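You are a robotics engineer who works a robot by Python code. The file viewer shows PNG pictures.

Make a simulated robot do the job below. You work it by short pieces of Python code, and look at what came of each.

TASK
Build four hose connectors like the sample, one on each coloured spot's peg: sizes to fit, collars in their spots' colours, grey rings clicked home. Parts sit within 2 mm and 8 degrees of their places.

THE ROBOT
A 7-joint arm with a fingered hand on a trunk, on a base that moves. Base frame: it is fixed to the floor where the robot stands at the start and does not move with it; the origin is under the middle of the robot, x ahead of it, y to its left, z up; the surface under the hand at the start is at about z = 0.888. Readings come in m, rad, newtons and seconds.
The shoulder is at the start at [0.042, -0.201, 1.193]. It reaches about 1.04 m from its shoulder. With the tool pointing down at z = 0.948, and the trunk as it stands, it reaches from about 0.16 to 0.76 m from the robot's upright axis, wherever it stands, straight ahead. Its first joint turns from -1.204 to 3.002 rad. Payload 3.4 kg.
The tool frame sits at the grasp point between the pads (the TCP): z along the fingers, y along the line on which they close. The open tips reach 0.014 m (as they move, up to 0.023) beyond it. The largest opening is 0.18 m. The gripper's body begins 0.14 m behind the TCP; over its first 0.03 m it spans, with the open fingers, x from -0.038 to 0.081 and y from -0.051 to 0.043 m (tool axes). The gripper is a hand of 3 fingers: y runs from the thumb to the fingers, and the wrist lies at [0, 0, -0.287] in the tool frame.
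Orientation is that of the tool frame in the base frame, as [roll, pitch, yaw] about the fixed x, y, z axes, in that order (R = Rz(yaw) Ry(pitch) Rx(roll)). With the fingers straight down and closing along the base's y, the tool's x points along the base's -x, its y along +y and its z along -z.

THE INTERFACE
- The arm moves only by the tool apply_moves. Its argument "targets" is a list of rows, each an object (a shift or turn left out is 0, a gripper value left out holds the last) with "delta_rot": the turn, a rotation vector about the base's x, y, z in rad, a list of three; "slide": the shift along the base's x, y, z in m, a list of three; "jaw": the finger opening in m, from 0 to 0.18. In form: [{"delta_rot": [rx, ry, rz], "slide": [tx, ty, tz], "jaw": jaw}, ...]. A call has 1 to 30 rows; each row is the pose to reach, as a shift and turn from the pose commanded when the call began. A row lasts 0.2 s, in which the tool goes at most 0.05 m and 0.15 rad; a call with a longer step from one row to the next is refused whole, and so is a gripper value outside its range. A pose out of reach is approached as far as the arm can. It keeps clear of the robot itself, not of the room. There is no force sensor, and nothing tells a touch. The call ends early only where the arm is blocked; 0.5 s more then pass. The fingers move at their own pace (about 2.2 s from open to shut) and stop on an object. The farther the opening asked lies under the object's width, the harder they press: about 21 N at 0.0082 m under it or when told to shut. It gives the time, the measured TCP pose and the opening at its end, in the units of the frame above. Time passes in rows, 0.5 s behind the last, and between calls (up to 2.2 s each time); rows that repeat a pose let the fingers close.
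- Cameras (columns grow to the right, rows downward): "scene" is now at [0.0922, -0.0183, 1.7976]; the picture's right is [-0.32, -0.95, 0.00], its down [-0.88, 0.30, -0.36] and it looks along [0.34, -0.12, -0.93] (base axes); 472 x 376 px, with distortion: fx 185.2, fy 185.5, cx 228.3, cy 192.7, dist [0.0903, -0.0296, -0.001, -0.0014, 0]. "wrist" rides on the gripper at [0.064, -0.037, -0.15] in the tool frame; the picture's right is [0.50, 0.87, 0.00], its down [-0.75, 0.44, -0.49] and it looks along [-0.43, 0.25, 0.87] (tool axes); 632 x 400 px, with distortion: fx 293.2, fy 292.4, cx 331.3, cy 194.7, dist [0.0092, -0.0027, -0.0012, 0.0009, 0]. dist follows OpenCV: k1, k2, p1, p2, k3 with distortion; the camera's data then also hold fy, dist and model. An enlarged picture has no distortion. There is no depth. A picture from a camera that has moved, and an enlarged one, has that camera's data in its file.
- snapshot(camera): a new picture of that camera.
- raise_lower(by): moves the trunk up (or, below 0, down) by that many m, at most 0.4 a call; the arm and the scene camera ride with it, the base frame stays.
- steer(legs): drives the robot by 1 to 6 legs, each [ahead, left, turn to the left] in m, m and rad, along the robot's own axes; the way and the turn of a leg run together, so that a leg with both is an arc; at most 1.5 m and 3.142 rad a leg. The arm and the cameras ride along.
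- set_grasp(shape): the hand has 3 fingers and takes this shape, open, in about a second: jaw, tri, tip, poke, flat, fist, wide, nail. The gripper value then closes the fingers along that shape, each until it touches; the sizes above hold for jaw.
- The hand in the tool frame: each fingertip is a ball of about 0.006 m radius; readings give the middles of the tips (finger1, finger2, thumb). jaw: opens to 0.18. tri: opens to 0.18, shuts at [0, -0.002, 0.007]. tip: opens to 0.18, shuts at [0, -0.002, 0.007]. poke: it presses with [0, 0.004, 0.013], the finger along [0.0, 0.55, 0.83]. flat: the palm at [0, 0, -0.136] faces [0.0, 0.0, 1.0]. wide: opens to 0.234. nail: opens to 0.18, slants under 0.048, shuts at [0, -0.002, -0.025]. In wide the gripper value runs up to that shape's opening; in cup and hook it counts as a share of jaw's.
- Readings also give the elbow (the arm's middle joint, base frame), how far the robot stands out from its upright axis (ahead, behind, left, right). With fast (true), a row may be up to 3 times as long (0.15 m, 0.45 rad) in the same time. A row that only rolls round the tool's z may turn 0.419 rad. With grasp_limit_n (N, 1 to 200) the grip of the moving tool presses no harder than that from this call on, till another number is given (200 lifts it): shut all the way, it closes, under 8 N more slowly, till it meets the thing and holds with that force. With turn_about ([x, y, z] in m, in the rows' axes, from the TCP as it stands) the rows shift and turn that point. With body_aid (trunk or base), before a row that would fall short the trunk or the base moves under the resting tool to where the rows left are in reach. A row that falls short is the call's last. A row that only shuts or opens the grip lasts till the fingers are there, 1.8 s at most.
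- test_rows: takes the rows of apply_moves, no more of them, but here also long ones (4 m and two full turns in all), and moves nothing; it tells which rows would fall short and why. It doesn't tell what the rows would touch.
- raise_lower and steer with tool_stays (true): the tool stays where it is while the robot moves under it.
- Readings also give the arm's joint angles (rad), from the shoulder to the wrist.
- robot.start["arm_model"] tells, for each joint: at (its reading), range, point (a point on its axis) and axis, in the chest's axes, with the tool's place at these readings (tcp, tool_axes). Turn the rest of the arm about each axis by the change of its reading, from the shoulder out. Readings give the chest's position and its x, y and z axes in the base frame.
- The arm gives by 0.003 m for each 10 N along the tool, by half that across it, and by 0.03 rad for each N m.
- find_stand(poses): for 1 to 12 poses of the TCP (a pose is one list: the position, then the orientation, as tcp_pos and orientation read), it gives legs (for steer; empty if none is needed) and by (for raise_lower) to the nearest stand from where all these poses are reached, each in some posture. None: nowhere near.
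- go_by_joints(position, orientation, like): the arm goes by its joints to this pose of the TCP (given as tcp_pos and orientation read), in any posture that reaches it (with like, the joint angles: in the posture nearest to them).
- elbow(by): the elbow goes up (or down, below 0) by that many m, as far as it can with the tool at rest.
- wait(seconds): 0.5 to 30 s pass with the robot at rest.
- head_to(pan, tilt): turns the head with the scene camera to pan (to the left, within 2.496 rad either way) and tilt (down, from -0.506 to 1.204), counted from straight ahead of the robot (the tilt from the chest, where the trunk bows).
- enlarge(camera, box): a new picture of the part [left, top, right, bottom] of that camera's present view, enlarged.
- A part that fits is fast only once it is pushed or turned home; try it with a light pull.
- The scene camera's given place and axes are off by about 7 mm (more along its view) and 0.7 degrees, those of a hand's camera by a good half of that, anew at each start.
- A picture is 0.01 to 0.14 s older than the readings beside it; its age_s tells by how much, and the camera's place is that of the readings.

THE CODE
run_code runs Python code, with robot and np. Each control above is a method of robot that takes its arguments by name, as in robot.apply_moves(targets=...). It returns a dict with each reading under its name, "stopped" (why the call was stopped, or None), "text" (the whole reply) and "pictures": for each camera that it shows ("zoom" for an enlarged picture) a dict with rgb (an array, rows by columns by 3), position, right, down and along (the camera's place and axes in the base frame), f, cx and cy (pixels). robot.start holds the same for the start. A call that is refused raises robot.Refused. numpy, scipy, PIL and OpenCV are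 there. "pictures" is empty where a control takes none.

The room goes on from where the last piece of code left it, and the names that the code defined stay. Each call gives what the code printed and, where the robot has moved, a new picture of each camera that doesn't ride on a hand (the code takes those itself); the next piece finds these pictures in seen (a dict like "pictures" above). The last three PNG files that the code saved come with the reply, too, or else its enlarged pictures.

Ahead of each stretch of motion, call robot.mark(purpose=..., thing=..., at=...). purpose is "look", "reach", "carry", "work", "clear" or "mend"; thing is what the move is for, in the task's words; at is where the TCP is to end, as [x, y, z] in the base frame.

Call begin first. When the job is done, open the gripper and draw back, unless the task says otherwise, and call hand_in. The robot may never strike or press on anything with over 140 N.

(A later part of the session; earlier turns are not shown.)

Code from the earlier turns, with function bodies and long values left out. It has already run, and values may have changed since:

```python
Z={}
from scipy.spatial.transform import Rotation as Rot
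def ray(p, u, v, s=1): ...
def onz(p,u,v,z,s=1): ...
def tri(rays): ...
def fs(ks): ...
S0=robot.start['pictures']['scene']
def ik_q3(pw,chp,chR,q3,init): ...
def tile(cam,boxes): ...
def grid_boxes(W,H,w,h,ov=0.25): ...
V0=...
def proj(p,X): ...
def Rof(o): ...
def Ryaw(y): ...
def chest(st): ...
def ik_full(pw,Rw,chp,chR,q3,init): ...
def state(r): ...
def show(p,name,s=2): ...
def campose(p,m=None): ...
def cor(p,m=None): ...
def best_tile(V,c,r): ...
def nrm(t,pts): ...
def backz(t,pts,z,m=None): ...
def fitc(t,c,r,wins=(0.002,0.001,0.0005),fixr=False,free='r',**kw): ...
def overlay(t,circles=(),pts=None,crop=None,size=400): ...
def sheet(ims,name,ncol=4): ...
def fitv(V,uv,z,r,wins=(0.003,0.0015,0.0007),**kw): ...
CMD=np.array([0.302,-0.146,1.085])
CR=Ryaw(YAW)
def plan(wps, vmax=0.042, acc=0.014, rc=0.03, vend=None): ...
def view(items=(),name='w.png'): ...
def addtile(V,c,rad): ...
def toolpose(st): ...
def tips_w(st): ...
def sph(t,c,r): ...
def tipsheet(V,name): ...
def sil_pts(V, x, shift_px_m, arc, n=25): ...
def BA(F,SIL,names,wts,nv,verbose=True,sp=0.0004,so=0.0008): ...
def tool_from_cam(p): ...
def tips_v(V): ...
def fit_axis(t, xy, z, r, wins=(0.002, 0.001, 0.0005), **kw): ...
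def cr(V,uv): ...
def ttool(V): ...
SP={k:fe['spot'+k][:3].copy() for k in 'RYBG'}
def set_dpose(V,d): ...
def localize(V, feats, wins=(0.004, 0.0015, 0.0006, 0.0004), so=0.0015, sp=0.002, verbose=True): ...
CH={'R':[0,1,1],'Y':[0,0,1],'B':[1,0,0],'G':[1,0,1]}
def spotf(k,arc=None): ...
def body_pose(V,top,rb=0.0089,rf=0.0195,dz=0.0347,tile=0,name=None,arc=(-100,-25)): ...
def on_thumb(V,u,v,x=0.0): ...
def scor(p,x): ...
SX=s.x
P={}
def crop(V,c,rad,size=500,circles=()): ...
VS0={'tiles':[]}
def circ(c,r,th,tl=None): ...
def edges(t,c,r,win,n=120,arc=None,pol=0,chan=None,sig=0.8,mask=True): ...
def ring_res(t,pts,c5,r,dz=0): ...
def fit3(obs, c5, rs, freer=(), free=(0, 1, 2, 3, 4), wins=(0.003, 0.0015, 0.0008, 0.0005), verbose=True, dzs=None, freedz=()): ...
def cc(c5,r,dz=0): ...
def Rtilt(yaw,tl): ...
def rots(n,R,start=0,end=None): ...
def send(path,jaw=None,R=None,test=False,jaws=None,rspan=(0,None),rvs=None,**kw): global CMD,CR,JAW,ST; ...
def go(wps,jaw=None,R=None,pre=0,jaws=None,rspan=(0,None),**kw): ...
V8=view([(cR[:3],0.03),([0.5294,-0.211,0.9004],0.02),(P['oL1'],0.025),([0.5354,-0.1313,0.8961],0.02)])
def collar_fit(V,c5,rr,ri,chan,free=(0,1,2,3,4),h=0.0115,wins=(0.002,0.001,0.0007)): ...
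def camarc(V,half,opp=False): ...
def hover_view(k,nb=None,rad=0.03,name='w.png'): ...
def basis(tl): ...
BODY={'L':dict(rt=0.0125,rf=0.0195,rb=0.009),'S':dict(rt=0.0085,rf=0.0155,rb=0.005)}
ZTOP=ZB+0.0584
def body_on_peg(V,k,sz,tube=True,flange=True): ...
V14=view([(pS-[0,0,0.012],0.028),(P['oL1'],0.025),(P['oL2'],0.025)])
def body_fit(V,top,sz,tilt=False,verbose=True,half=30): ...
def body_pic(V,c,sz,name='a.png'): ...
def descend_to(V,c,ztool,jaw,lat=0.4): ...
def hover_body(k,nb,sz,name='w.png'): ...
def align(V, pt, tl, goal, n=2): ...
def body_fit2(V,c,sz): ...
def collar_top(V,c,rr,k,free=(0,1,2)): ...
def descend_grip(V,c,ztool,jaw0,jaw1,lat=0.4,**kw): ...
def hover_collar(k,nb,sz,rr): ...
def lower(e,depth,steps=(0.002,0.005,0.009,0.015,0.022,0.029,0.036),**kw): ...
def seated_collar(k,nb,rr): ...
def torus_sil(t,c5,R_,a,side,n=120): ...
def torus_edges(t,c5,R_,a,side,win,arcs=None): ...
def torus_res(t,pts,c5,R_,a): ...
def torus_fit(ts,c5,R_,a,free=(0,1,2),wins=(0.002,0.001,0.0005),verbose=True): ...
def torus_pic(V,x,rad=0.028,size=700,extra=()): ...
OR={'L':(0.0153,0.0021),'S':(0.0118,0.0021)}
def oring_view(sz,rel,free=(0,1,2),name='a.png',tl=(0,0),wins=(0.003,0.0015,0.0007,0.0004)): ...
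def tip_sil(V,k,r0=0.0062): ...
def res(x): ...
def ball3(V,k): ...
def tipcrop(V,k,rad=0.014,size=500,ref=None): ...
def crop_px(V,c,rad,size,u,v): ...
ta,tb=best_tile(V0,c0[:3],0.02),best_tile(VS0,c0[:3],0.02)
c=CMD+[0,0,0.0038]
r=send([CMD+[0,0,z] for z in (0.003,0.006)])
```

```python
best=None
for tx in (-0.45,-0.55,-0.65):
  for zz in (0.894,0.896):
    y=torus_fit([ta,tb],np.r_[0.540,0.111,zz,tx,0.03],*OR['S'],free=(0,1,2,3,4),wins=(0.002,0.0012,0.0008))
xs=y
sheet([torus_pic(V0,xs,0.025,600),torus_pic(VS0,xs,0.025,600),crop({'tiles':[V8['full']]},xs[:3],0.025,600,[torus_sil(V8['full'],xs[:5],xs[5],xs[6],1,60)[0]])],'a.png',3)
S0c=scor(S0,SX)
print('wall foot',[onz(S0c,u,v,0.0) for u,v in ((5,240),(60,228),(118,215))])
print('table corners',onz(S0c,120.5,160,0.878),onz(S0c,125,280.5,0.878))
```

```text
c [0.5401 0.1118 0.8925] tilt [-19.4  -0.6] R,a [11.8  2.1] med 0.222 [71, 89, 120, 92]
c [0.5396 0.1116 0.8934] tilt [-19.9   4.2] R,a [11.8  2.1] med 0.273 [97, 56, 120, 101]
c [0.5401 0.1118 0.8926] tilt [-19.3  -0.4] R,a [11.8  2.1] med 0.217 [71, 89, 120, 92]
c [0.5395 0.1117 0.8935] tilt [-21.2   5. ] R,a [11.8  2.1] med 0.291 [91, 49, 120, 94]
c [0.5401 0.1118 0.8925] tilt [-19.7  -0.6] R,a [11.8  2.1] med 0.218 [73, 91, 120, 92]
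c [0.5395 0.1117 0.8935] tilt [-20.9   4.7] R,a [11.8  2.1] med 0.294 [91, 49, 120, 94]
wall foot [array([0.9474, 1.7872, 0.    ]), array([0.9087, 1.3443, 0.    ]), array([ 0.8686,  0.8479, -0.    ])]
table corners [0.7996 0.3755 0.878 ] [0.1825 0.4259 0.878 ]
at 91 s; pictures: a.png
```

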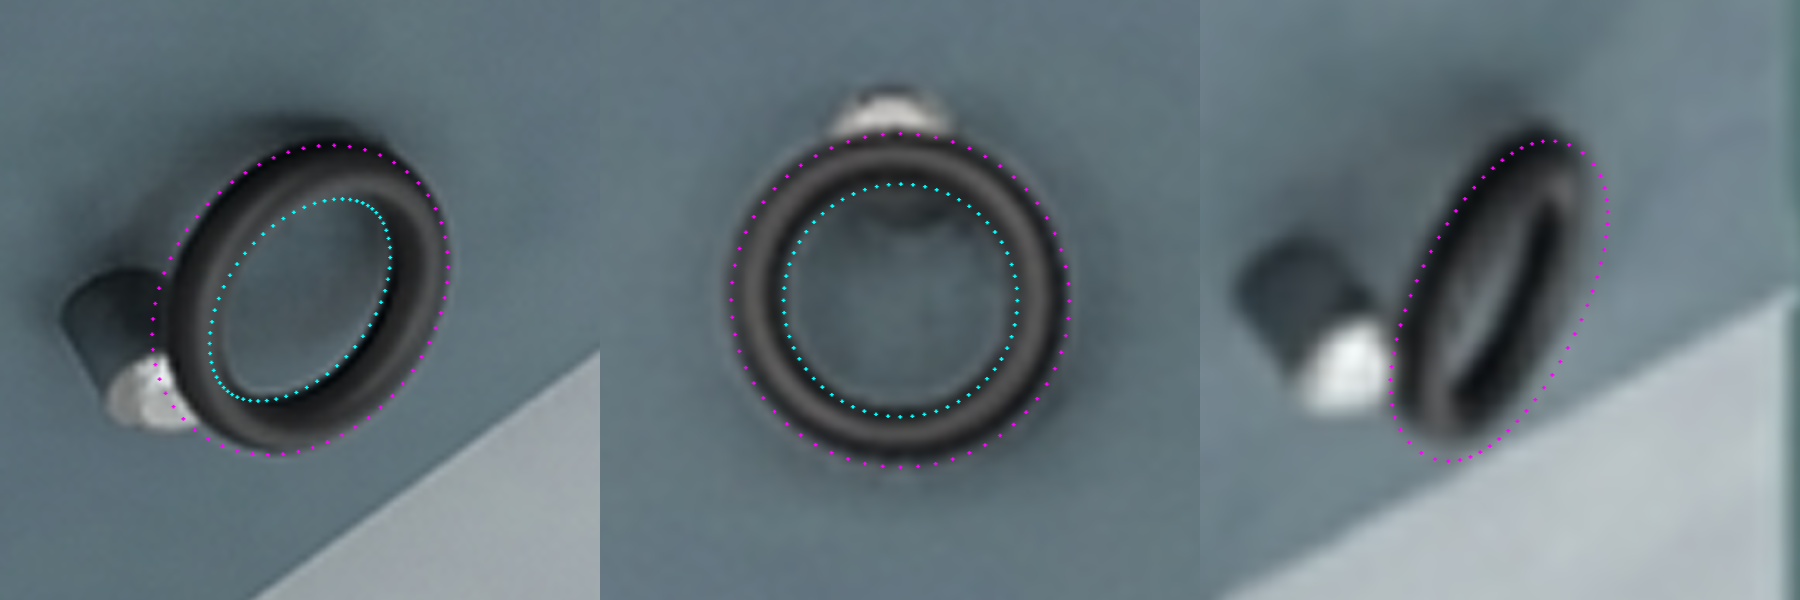

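```python
CALO=np.array([-0.0010,0.0006,0.0025])   # where things at the tips appear, less where they are
def pinch_pt(sz): 
    r_=(OR[sz][0]+0.0085)/0.866; return np.array([0,r_/2,0.007])+CALO
tl=np.array([-0.47,0.04]); Rp=Rtilt(1.49,tl); n_=basis(tl)[:,2]
ctr=np.array([0.540,0.111,0.893]); g=ctr-Rp@pinch_pt('S'); hov=g+n_*0.035
robot.mark(purpose='reach',thing='small black O-ring leaning on a pin',at=[float(a) for a in g])
r=go([[CMD[0],CMD[1],0.95],hov+[0,-0.02,0.025],hov],jaw=0.041,R=Rp,rspan=(1,None),vmax=0.034,grasp_limit_n=200)
V41=view([(ctr,0.022),(P['oS1'],0.022),(P['capA'],0.025)])
t,R=ttool(V41)
x=torus_fit([V41['tiles'][0]],np.r_[ctr,tl],*OR['S'],free=(0,1),wins=(0.004,0.003,0.002))
x=torus_fit([V41['tiles'][0]],x[:5],*OR['S'],free=(0,1,2,3,4),wins=(0.002,0.001,0.0005))
print('in tool',R.T@(x[:3]-t)*1000,'axis',np.degrees(R.T@basis(x[3:5])[:,2]))
sheet([torus_pic(V41,x,0.022,800)],'a.png',1)
```

```text
t 94.2 tcp [0.531, 0.1113, 0.9391] err mm [-1.1  0.6  0.6] rot [-0.     0.001 -0.004] w 0.0413 q [ 1.24  0.17 -1.6   1.58 -2.34  1.46  1.55] 
c [0.5398 0.1127 0.893 ] tilt [-25.2   2.3] R,a [11.8  2.1] med 0.112 [99, 115]
c [0.5399 0.1129 0.8926] tilt [-23.1   4.9] R,a [11.8  2.1] med 0.046 [103, 114]
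in tool [-1.0278 11.6837 46.5624] axis [ -2.7897  -1.7356 -57.2015]
at 94 s; pictures: scene, w.png, a.png
```

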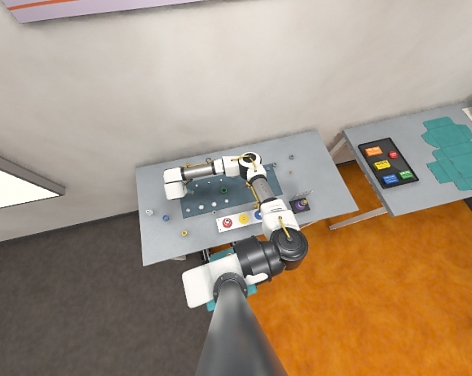

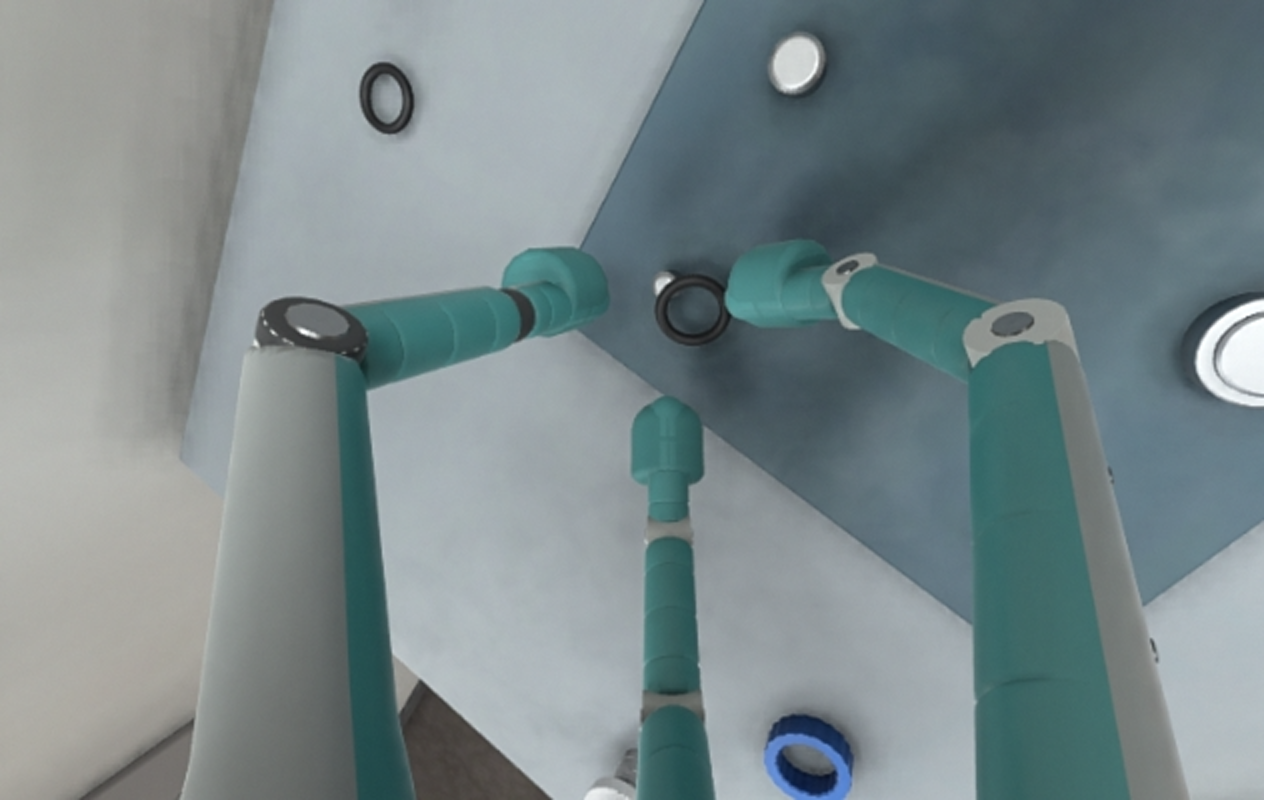

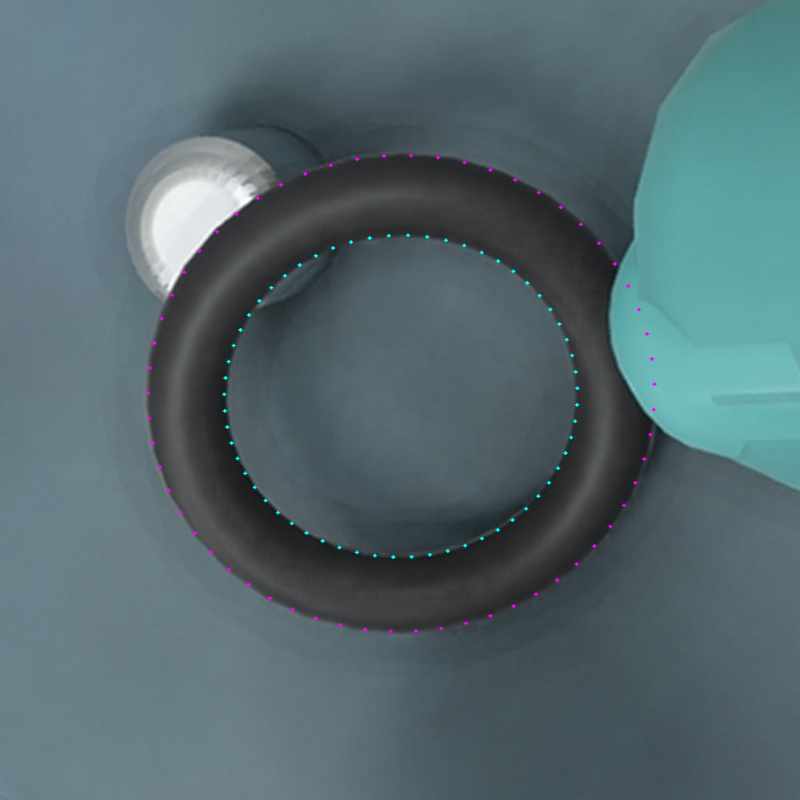

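```python
xs=x.copy(); Rp=Rtilt(1.36,xs[3:5]); n_=basis(xs[3:5])[:,2]
g=CMD+(xs[:3]-Rp@pinch_pt('S')-t)
r=go([g+n_*0.02,g+n_*0.0008],jaw=0.041,R=Rp,rspan=(0,-1),vmax=0.016,acc=0.007); print(r['fingertips'])
V42,x=oring_view('S',pinch_pt('S'),free=(0,1,2,3,4),tl=xs[3:5]); print('want',pinch_pt('S')*1e3)
```

```text
t 95.6 tcp [0.5479, 0.1091, 0.9071] err mm [-0.3  0.5  1.4] rot [ 0.002 -0.004  0.   ] w 0.0411 q [ 1.2   0.13 -1.59  1.44 -2.35  1.45  1.59] 
[[0.0232, 0.0121, 0.0073], [-0.0236, 0.0131, 0.0076], [0.0001, -0.0274, 0.0068]]
c [0.5394 0.1118 0.8922] tilt [-22.5   4.9] R,a [11.8  2.1] med 0.05 [105, 117]
in tool [-0.7332 13.1863 11.3341] tool [0.5467 0.1094 0.9078]
want [-1.     12.3206  9.5   ]
at 96 s; pictures: scene, a.png
```

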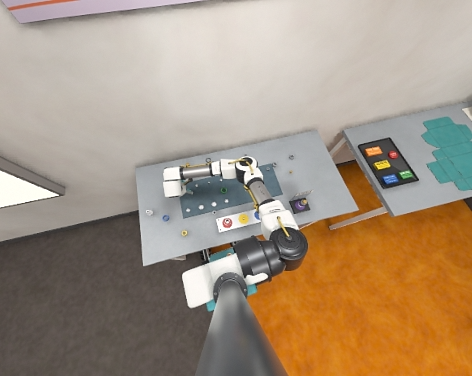

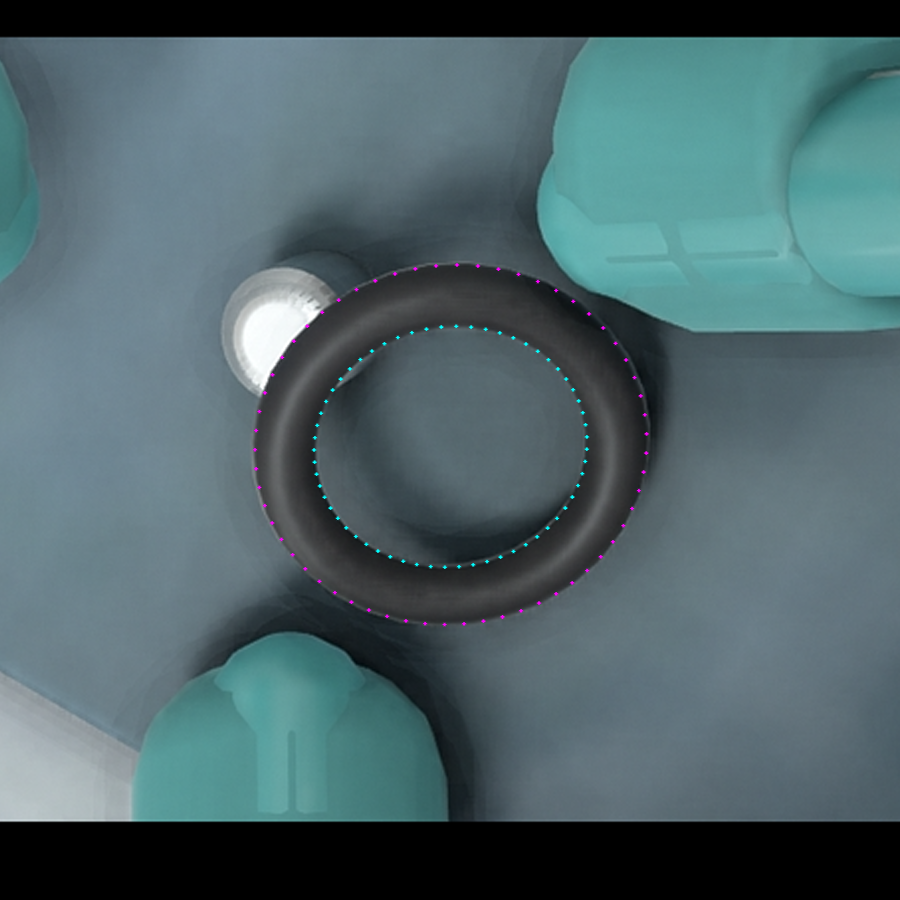

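```python
t,R=ttool(V42); d=R@(R.T@(x[:3]-t)-pinch_pt('S')+[0,0.0003,0]); c=CMD+d
r=send([c,c,c,c],jaws=[0.038,0.037,0.031,0.031]); print(r['fingertips'])
V43,x=oring_view('S',pinch_pt('S'),free=(0,1,2,3,4),tl=xs[3:5])
```

```text
t 97.5 tcp [0.5483, 0.1073, 0.9075] err mm [ 0.5 -1.1  3.9] rot [-0.    -0.003 -0.002] w 0.0296 q [ 1.19  0.13 -1.59  1.44 -2.35  1.44  1.59] 
[[0.0194, 0.0102, 0.0068], [-0.0193, 0.0101, 0.0072], [-0.0001, -0.0224, 0.0082]]
c [0.5429 0.1125 0.8936] tilt [-24.2   7.6] R,a [11.8  2.1] med 0.05 [85, 112]
in tool [-1.9889 10.7906 11.0655] tool [0.5478 0.1093 0.9081]
at 97 s; pictures: scene, a.png
```

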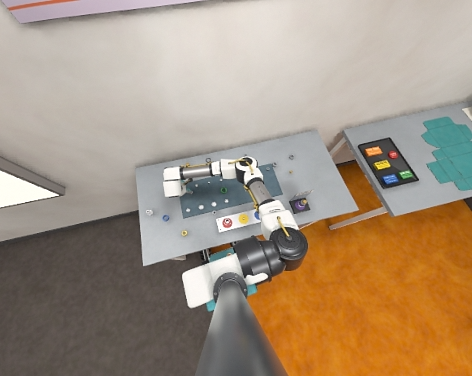

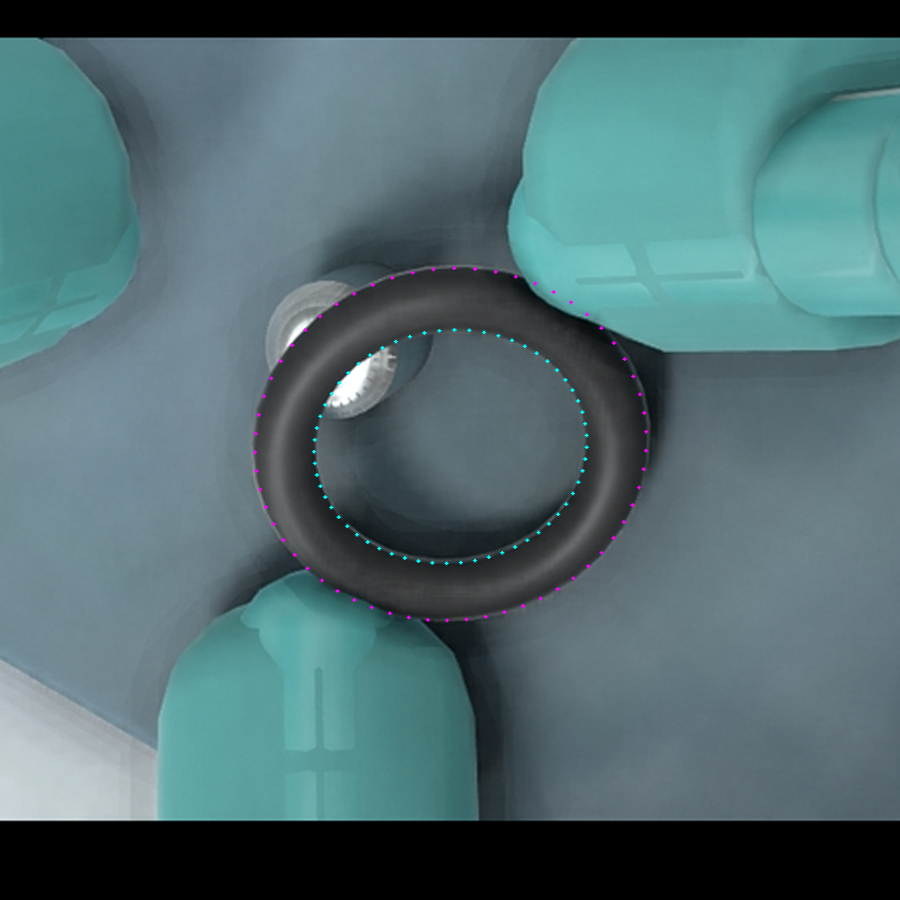

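```python
robot.mark(purpose='carry',thing='small O-ring onto the body on the green peg',at=[0.243,-0.38,0.955])
r=send([CMD+[0,0,z] for z in (0.005,0.011,0.016)]); print(r['fingertips'])
V44,x=oring_view('S',[-0.002,0.011,0.011],free=(0,1,2,3,4),tl=x[3:5])
```

```text
t 98.7 tcp [0.5458, 0.108, 0.9201] err mm [-2.  -0.4  0.5] rot [-0.001 -0.001 -0.003] w 0.0306 q [ 1.21  0.13 -1.59  1.45 -2.33  1.46  1.6 ] 
[[0.019, 0.0104, 0.0064], [-0.0193, 0.0101, 0.0072], [-0.0001, -0.0224, 0.0082]]
c [0.5401 0.1127 0.906 ] tilt [-23.6   7. ] R,a [11.8  2.1] med 0.047 [90, 104]
in tool [-1.7519 11.3748 10.4217] tool [0.5459 0.1096 0.9201]
at 99 s; pictures: scene, a.png
```

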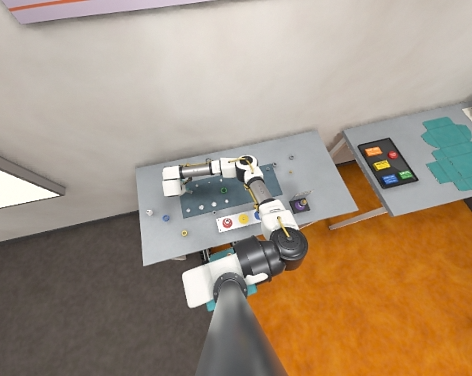

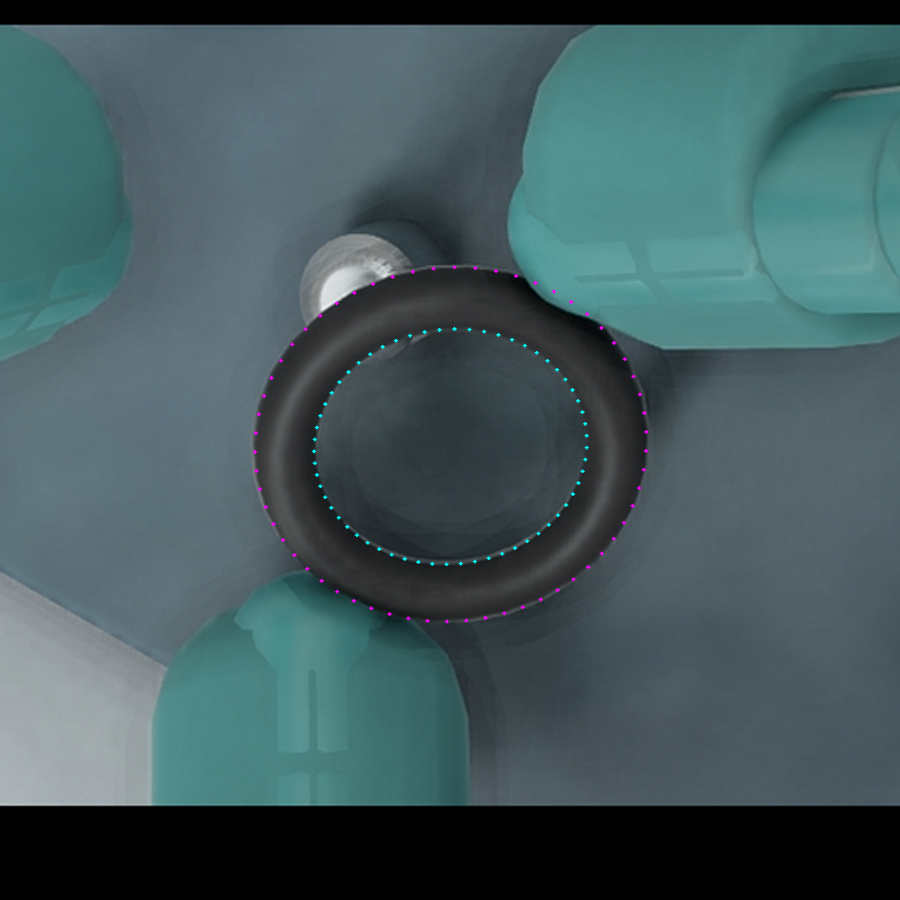

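```python
def carry_pose(V,c5,goal,yaw=None):
    # TCP and orientation that put the held part's point c5[:3] at goal with its axis upright
    t,R=ttool(V); Rc=basis(c5[3:5]).T; Rn=Rc@R
    if yaw is not None:
        cur=np.arctan2(*(-Rn[:2,0])[::-1]); Rn=Rot.from_rotvec([0,0,yaw-cur]).as_matrix()@Rn
    return goal-Rn@(R.T@(c5[:3]-t)),Rn
t,R=ttool(V44); held=R.T@(x[:3]-t)
tgt,Rn=carry_pose(V44,x,np.r_[SP['G'][:2]+[0.0005,0.0002],ZTOP+0.008])
r=go([CMD+[-0.01,-0.01,0.06],[0.30,-0.29,0.995],tgt+[0,0,0.015],tgt],R=Rn,rspan=(1,-4),rc=0.04)
def hover_oring(k,nb,sz,held,name='a.png',flange=True):
    V=view([(CMD+CR@held+[0,0,-0.008],0.028),(SP[k],0.04)]+([(SP[nb],0.04)] if nb else []),name=None)
    localize(V,[(SP[k],0.030,dict(pol=1,chan=CH[k],arc=camarc(V,110)),0.0003)]+([spotf(nb)] if nb else []))
    t,R=ttool(V); tt=V['tiles'][0]
    x=torus_fit([tt],np.r_[t+R@held,0,0],*OR[sz],free=(0,1),wins=(0.002,0.001),verbose=False)
    x=torus_fit([tt],x[:5],*OR[sz],free=(0,1,2,3,4),wins=(0.001,0.0006,0.0004))
    print('in tool',R.T@(x[:3]-t)*1000)
    cb=body_on_peg(V,k,sz,tube=False)
    e=x[:3]-np.r_[cb[:2],ZTOP]; print('ring - tube top',e*1000)
    B=BODY[sz]
    sheet([torus_pic(V,x,0.028,900,[(np.r_[cb[:2],ZTOP-0.0015],B['rt']),(np.r_[cb[:2],ZTOP],B['rb']),(np.r_[cb[:2],ZTOP-0.0347],B['rf'])])],name,1)
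    return V,x,e
V45,x,e=hover_oring('G','B','S',held)
```

```text
t 103.8 tcp [0.2425, -0.3844, 0.9774] err mm [ 0.4 -0.5  2. ] rot [-0.     0.002  0.002] w 0.0296 q [ 1.08  1.77 -1.56  2.24 -1.77  1.13  0.72] 
dpose [ 1.16 -2.37 -0.25 -0.6   0.08  1.21] sd [0.33 0.27 0.34 1.36 1.41 0.78] [(78, 0.045), (80, 0.054)]
c [ 0.2319 -0.3811  0.9666] tilt [0.3 1.1] R,a [11.8  2.1] med 0.042 [87, 117]
in tool [-1.2949 11.5745 10.058 ]
flange-peg [ 0.497  -0.1673]
ring - tube top [ 0.578  -1.2903  9.4328]
at 104 s; pictures: scene, a.png
```

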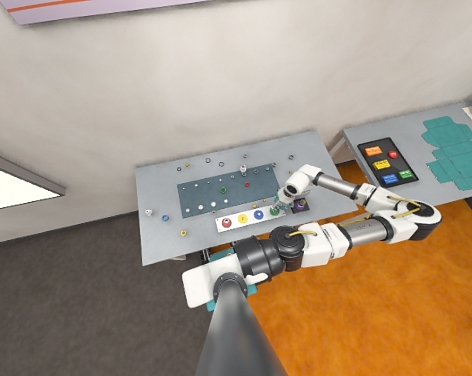

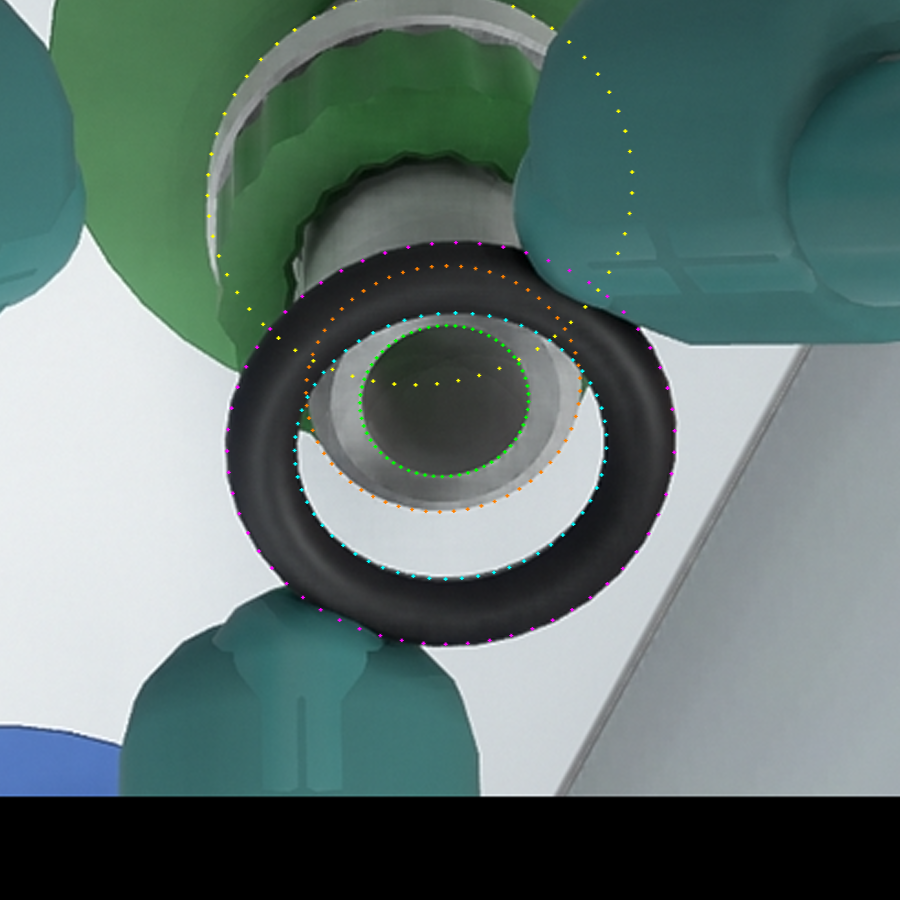

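```python
r=lower(e,e[2]+0.0105,steps=(0.002,0.005,0.009,0.014))
V46,x,e=hover_oring('G','B','S',held,name='b.png')
```

```text
t 105.5 tcp [0.2418, -0.3829, 0.9577] err mm [ 0.3 -0.2  2.2] rot [-0.     0.002  0.002] w 0.0302 q [ 1.05  1.74 -1.59  2.22 -1.8   1.09  0.74] 
dpose [ 1.7  -1.73 -0.63 -0.68 -0.18  0.8 ] sd [0.31 0.24 0.35 1.36 1.41 0.8 ] [(68, 0.046), (78, 0.063)]
c [ 0.2316 -0.3789  0.945 ] tilt [3.2 4.4] R,a [11.8  2.1] med 0.059 [50, 57]
in tool [-2.0393 11.5728 11.2265]
flange-peg [ 0.6468 -0.4032]
ring - tube top [  0.118    1.159  -12.2053]
at 106 s; pictures: scene, b.png
```

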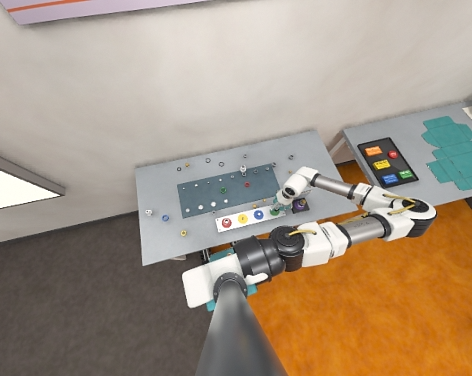

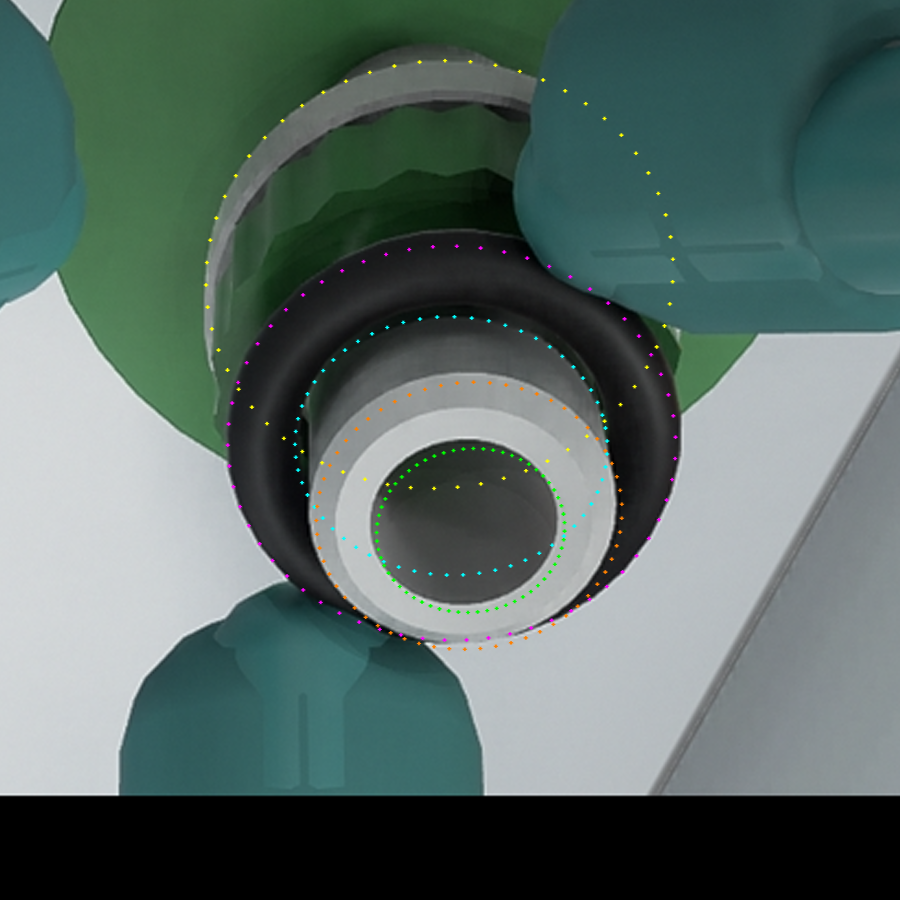

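```python
robot.mark(purpose='clear',thing='small O-ring on the green peg',at=[float(CMD[0]),float(CMD[1]),0.99])
r=send([CMD],jaw=0.042)
V47=view([(np.r_[SP['G'][:2],ZTOP-0.015],0.03),(SP['G'],0.04),(SP['B'],0.04)],name=None)
pQ=np.array([0.660,-0.349,0.894])
robot.mark(purpose='reach',thing='small grey ring',at=[0.660,-0.349,0.894])
r=go([[CMD[0],CMD[1],0.995],[0.56,-0.385,0.995],[pQ[0],pQ[1],0.965],[pQ[0],pQ[1],0.935]],jaw=0.037,R=Ryaw(1.36),rc=0.03)
V48=view([(pQ,0.022)])
sheet([crop(V47,np.r_[SP['G'][:2],ZTOP-0.015],0.028,700),crop(V48,pQ,0.022,700)],'a.png',2)
```

```text
t 106.3 tcp [0.242, -0.3829, 0.9576] err mm [ 0.5 -0.2  2.1] rot [-0.     0.002  0.002] w 0.0413 q [ 1.05  1.74 -1.59  2.22 -1.8   1.09  0.74] 
t 110.6 tcp [0.6593, -0.3509, 0.9359] err mm [-0.7 -1.9  0.9] rot [-0.     0.003  0.004] w 0.0362 q [ 1.26  0.72 -1.46  0.84 -1.68  1.35  0.34]
at 111 s; pictures: scene, w.png, a.png
```

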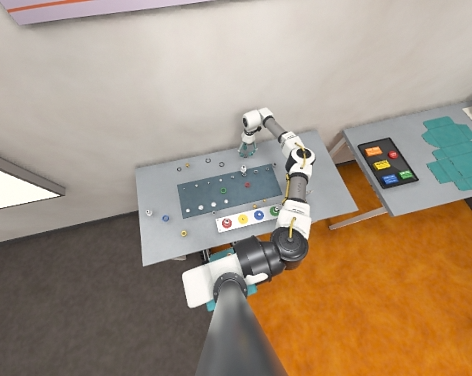

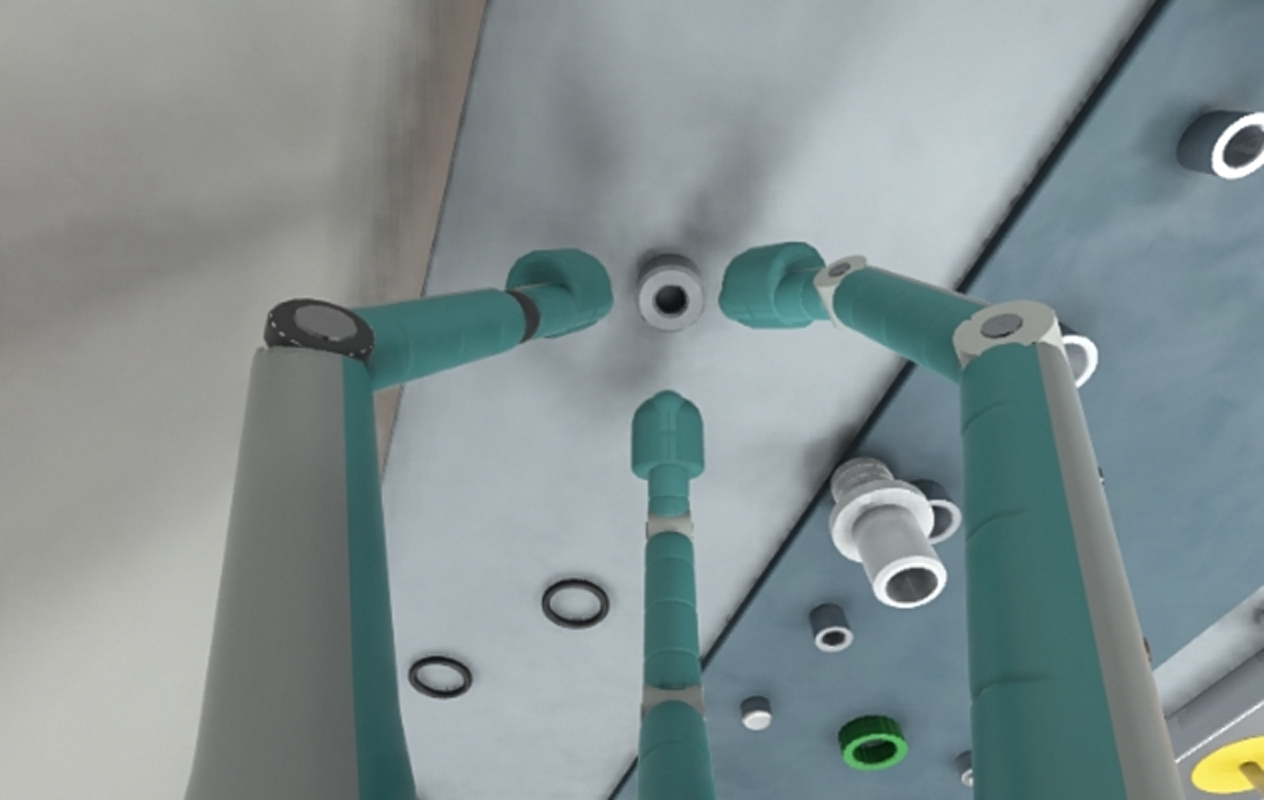

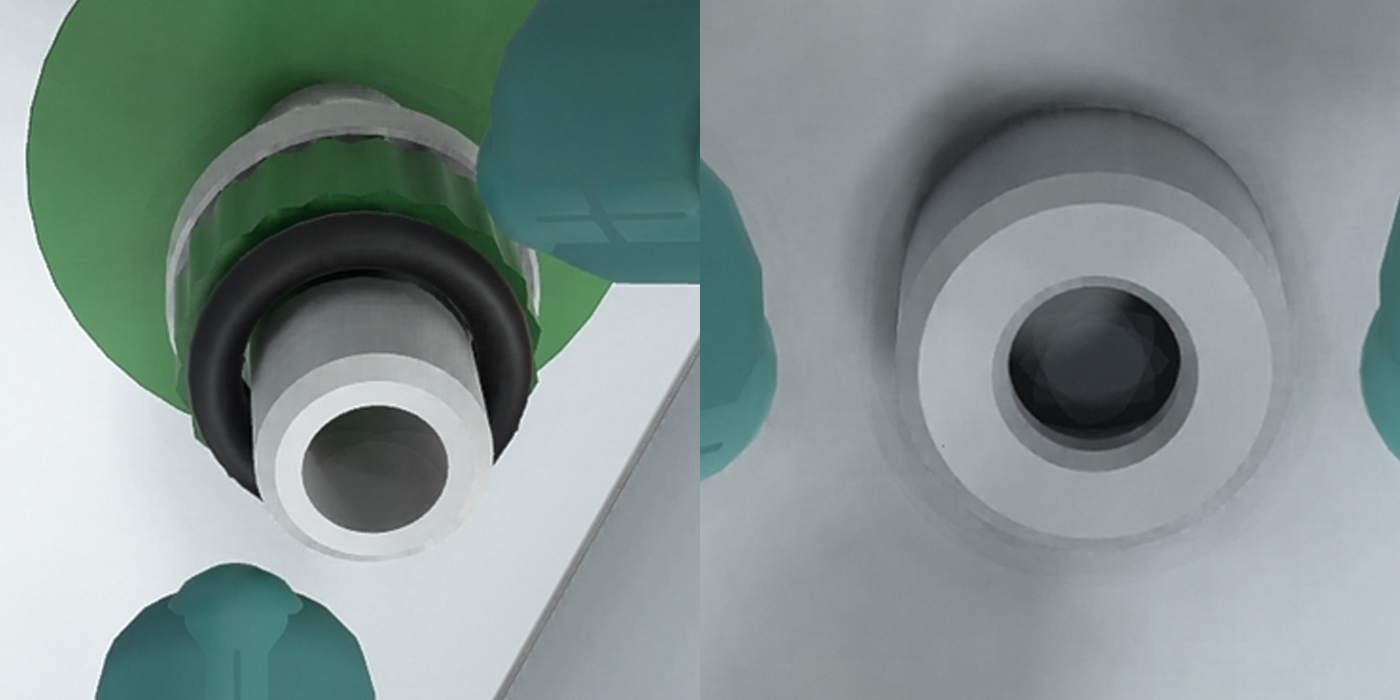

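```python
tt=V48['tiles'][0]; t,R=ttool(V48)
c0=np.r_[onz(cor(tt),*(np.array([395,372])-350)/(700/(2*0.022*tt['f']/np.dot(pQ-cor(tt)['position'],cor(tt)['along'])))+proj(cor(tt),pQ)[0],0.894),0,0]
tv=best_tile(V0,pQ,0.02); tv2=best_tile(V14,pQ,0.02)
c,rs,dz=fit3([(tt,0,0,dict(pol=1)),(tt,1,0,dict(pol=-1))],c0,[0.0065,0.0112],free=(0,1),freer=(0,1),wins=(0.0005,0.0003))
c,rs,dz=fit3([(tt,0,0,dict(pol=1)),(tt,1,0,dict(pol=-1)),(tt,2,1,dict(pol=-1,arc=camarc(V48,80))),(tt,2,2,dict(arc=camarc(V48,45),pol=-1))],c,[rs[0],rs[1],0.0125],dzs=[0,-0.0013,-0.016],free=(0,1),freer=(0,1,2),freedz=(1,2),wins=(0.0008,0.0005,0.0003))
print('bottom z',c[2]+dz[2],'tri',tri([ray(cor(Z['w1']),82,409,2),(campose(tt)[0],(c[:3]-campose(tt)[0])/np.linalg.norm(c[:3]-campose(tt)[0]))]))
print('in tool',R.T@(c[:3]-t)*1000)
sheet([crop(V48,c[:3],0.02,700,[cc(c,rs[0]),cc(c,rs[1]),cc(c,rs[2],dz[1]),cc(c,rs[2],dz[2])]),crop(V0,c[:3],0.02,700,[cc(c,rs[0]),cc(c,rs[1]),cc(c,rs[2],dz[1]),cc(c,rs[2],dz[2])])],'a.png',2)
```

```text
c [ 0.6568 -0.3483  0.894 ] tilt deg [0. 0.] r [ 6.53 11.16] dz [0.] med 0.025 n [120, 114]
c [ 0.6568 -0.3483  0.894 ] tilt deg [0. 0.] r [ 6.53 11.16 12.67] dz [  0.    -1.52 -14.08] med 0.028 n [120, 114, 110, 119]
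bottom z 0.8799150279058734 tri (array([ 0.6569, -0.3488,  0.895 ]), [0.00019447326868311077, 0.00019447326868319014])
in tool [-0.2384  1.6875 41.6282]
at 111 s; pictures: a.png
```

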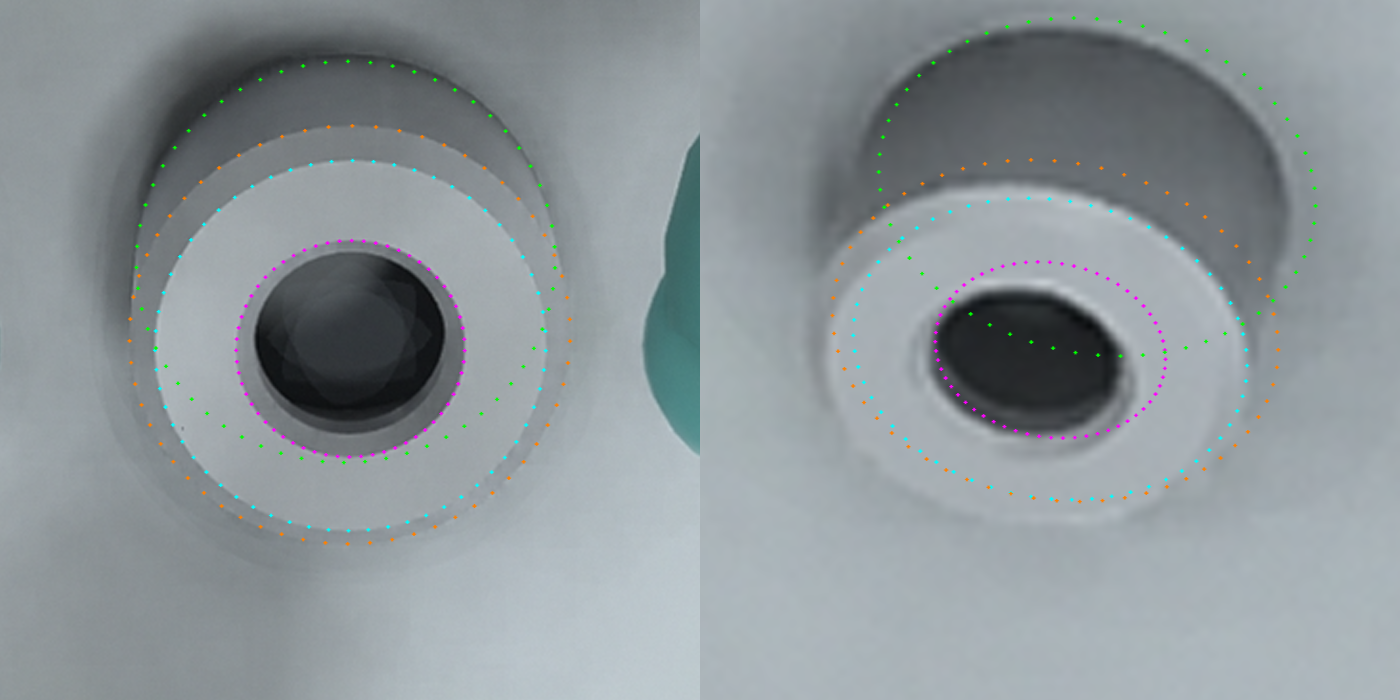

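```python
GR={'S':(0.0065,0.0111,0.0126),'L':(0.0100,0.0146,0.0161)}; GH=0.0154
def grey_fit(V,c5,sz,free=(0,1,2),wins=(0.001,0.0005,0.0003),first=(0.002,0.001),bottom=False,verbose=True):
    tt=V['tiles'][0]; rs=GR[sz]
    if first: 
        c5,_,_=fit3([(tt,0,0,dict(pol=1))],c5,[rs[0]-0.001],dzs=[-0.001],free=(0,1),wins=first,verbose=False)
    obs=[(tt,0,0,dict(pol=1)),(tt,1,0,dict(pol=-1)),(tt,2,1,dict(pol=-1,arc=camarc(V,50)))]
    if bottom: obs.append((tt,2,2,dict(arc=camarc(V,35))))
    c,_,_=fit3(obs,c5,rs,dzs=[0,-0.0015,-GH],free=free,wins=(0.0005,0.0004,0.0003),verbose=verbose)
    t,R=ttool(V); print('top in tool',R.T@(c[:3]-t)*1000,'axis',np.degrees(R.T@basis(c[3:])[:,2])[:2])
    return c
def grey_pic(V,c,sz,extra=(),size=800,rad=0.025,name='a.png'):
    rs=GR[sz]; sheet([crop(V,c[:3]-[0,0,0.008],rad,size,[cc(c,rs[0]),cc(c,rs[1]),cc(c,rs[2],-0.0015),cc(c,rs[2],-GH)]+list(extra))],name,1)
cq=grey_fit(V48,c,'S',first=None)
G=CALO[:2].copy()
r=descend_grip(V48,cq,0.003,0.036,0.017)
V49=view([(CMD,0.026)],name=None); t,R=ttool(V49)
c=grey_fit(V49,np.r_[t+R@np.r_[G,0.003],0,0],'S',free=(0,1,2,3,4),first=(0.003,0.0015,0.0007)); grey_pic(V49,c,'S'); print(r['fingertips'])
```

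```text
c [ 0.657  -0.3487  0.8951] tilt deg [0. 0.] r [ 6.5 11.1 12.6] dz [  0.   -1.5 -15.4] med 0.028 n [120, 114, 120]
top in tool [ 0.1101  1.466  40.5298] axis [-0.1086  0.1558]
t 113.2 tcp [0.6589, -0.3495, 0.8957] err mm [ 0.1  0.3 -1.8] rot [-0.     0.005  0.004] w 0.0238 q [ 1.21  0.68 -1.46  0.78 -1.68  1.29  0.3 ] 
c [ 0.6551 -0.3465  0.8964] tilt deg [-2.6  1.4] r [ 6.5 11.1 12.6] dz [  0.   -1.5 -15.4] med 0.032 n [107, 94, 78]
top in tool [-1.5736  2.0896  1.0802] axis [-0.9194  3.1183]
[[0.0138, 0.0082, 0.0061], [-0.0144, 0.0089, 0.0067], [0.0, -0.0146, 0.0064]]
at 113 s; pictures: scene, a.png
```

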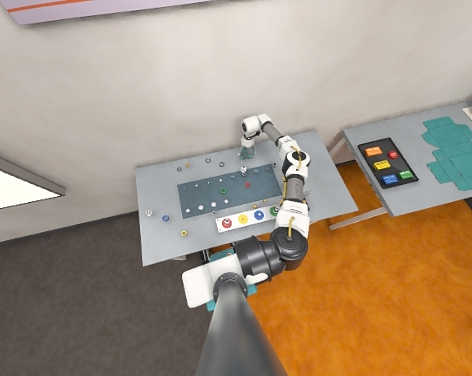

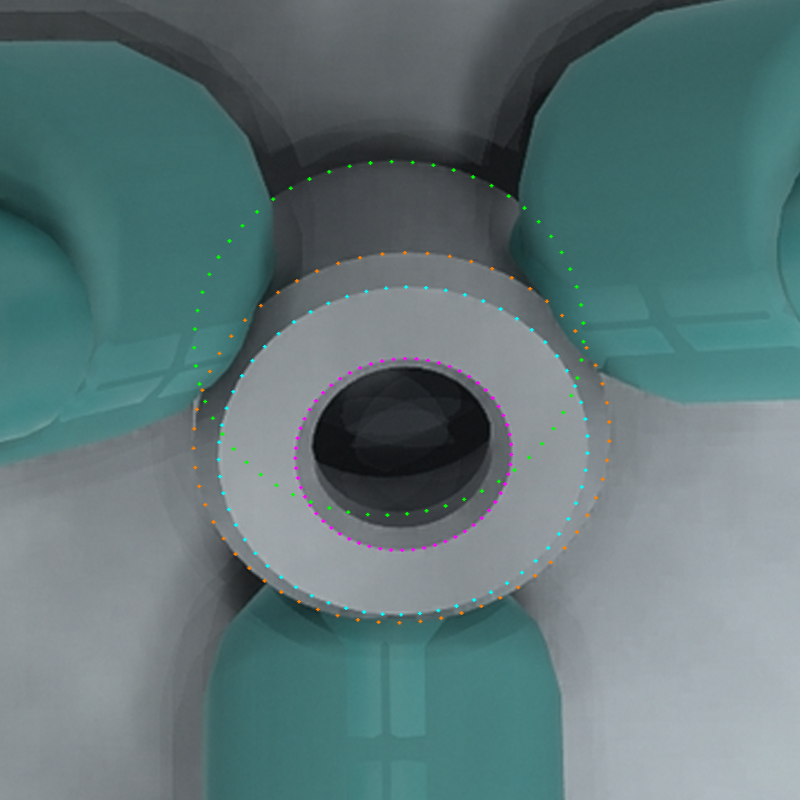

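```python
held=R.T@(c[:3]-t)
tgt,Rn=carry_pose(V49,c,np.r_[SP['G'][:2]+[0.0004,0],ZTOP+GH+0.006])
robot.mark(purpose='carry',thing='small grey ring onto the body on the green peg',at=[float(tgt[0]),float(tgt[1]),0.96])
r=go([[CMD[0]-0.005,CMD[1],0.975],[0.30,-0.378,1.0],tgt+[0,0,0.015],tgt],R=Rn,rspan=(2,-3),rc=0.04)
def hover_grey(k,nb,sz,held,name='a.png'):
    V=view([(CMD+CR@held+[0,0,-0.012],0.028),(SP[k],0.04)]+([(SP[nb],0.04)] if nb else []),name=None)
    localize(V,[(SP[k],0.030,dict(pol=1,chan=CH[k],arc=camarc(V,85)),0.0003)]+([spotf(nb)] if nb else []))
    t,R=ttool(V); print('tool',t,'cmd',CMD)
    c=grey_fit(V,np.r_[t+R@held,0,0],sz,free=(0,1,2,3,4),first=(0.002,0.001,0.0007))
    cb=body_on_peg(V,k,sz,tube=False)
    bot=c[:3]-basis(c[3:])[:,2]*GH; e=bot-np.r_[cb[:2],ZTOP]; print('grey bottom - tube top',e*1000,'top - tube top',(c[2]-ZTOP)*1000)
    grey_pic(V,c,sz,[(np.r_[cb[:2],ZTOP-0.0347],BODY[sz]['rf']),(np.r_[cb[:2],ZTOP],BODY[sz]['rb'])],rad=0.028,size=900,name=name)
    return V,c,e
V50,c,e=hover_grey('G','B','S',held)
```

```text
t 117.7 tcp [0.2351, -0.3834, 0.9782] err mm [ 2.1 -1.8 -1.3] rot [-0.001  0.001  0.001] w 0.0227 q [ 1.15  1.75 -1.62  2.23 -1.76  1.2   0.72] 
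dpose [ 0.67 -0.48 -0.09 -0.83  0.19 -0.51] sd [0.32 0.26 0.31 1.29 1.39 0.68] [(118, 0.048), (99, 0.053)]
tool [ 0.2349 -0.3831  0.9782] cmd [ 0.233  -0.3816  0.9795]
c [ 0.2339 -0.3813  0.977 ] tilt deg [ 1.5 -0.5] r [ 6.5 11.1 12.6] dz [  0.   -1.5 -15.4] med 0.006 n [116, 87, 81]
top in tool [-1.552   1.3227  1.3021] axis [-0.7204  1.634 ]
flange-peg [ 0.1615 -0.086 ]
grey bottom - tube top [ 2.501  -1.4617  4.4295] top - tube top 19.82332227185124
at 118 s; pictures: scene, a.png
```

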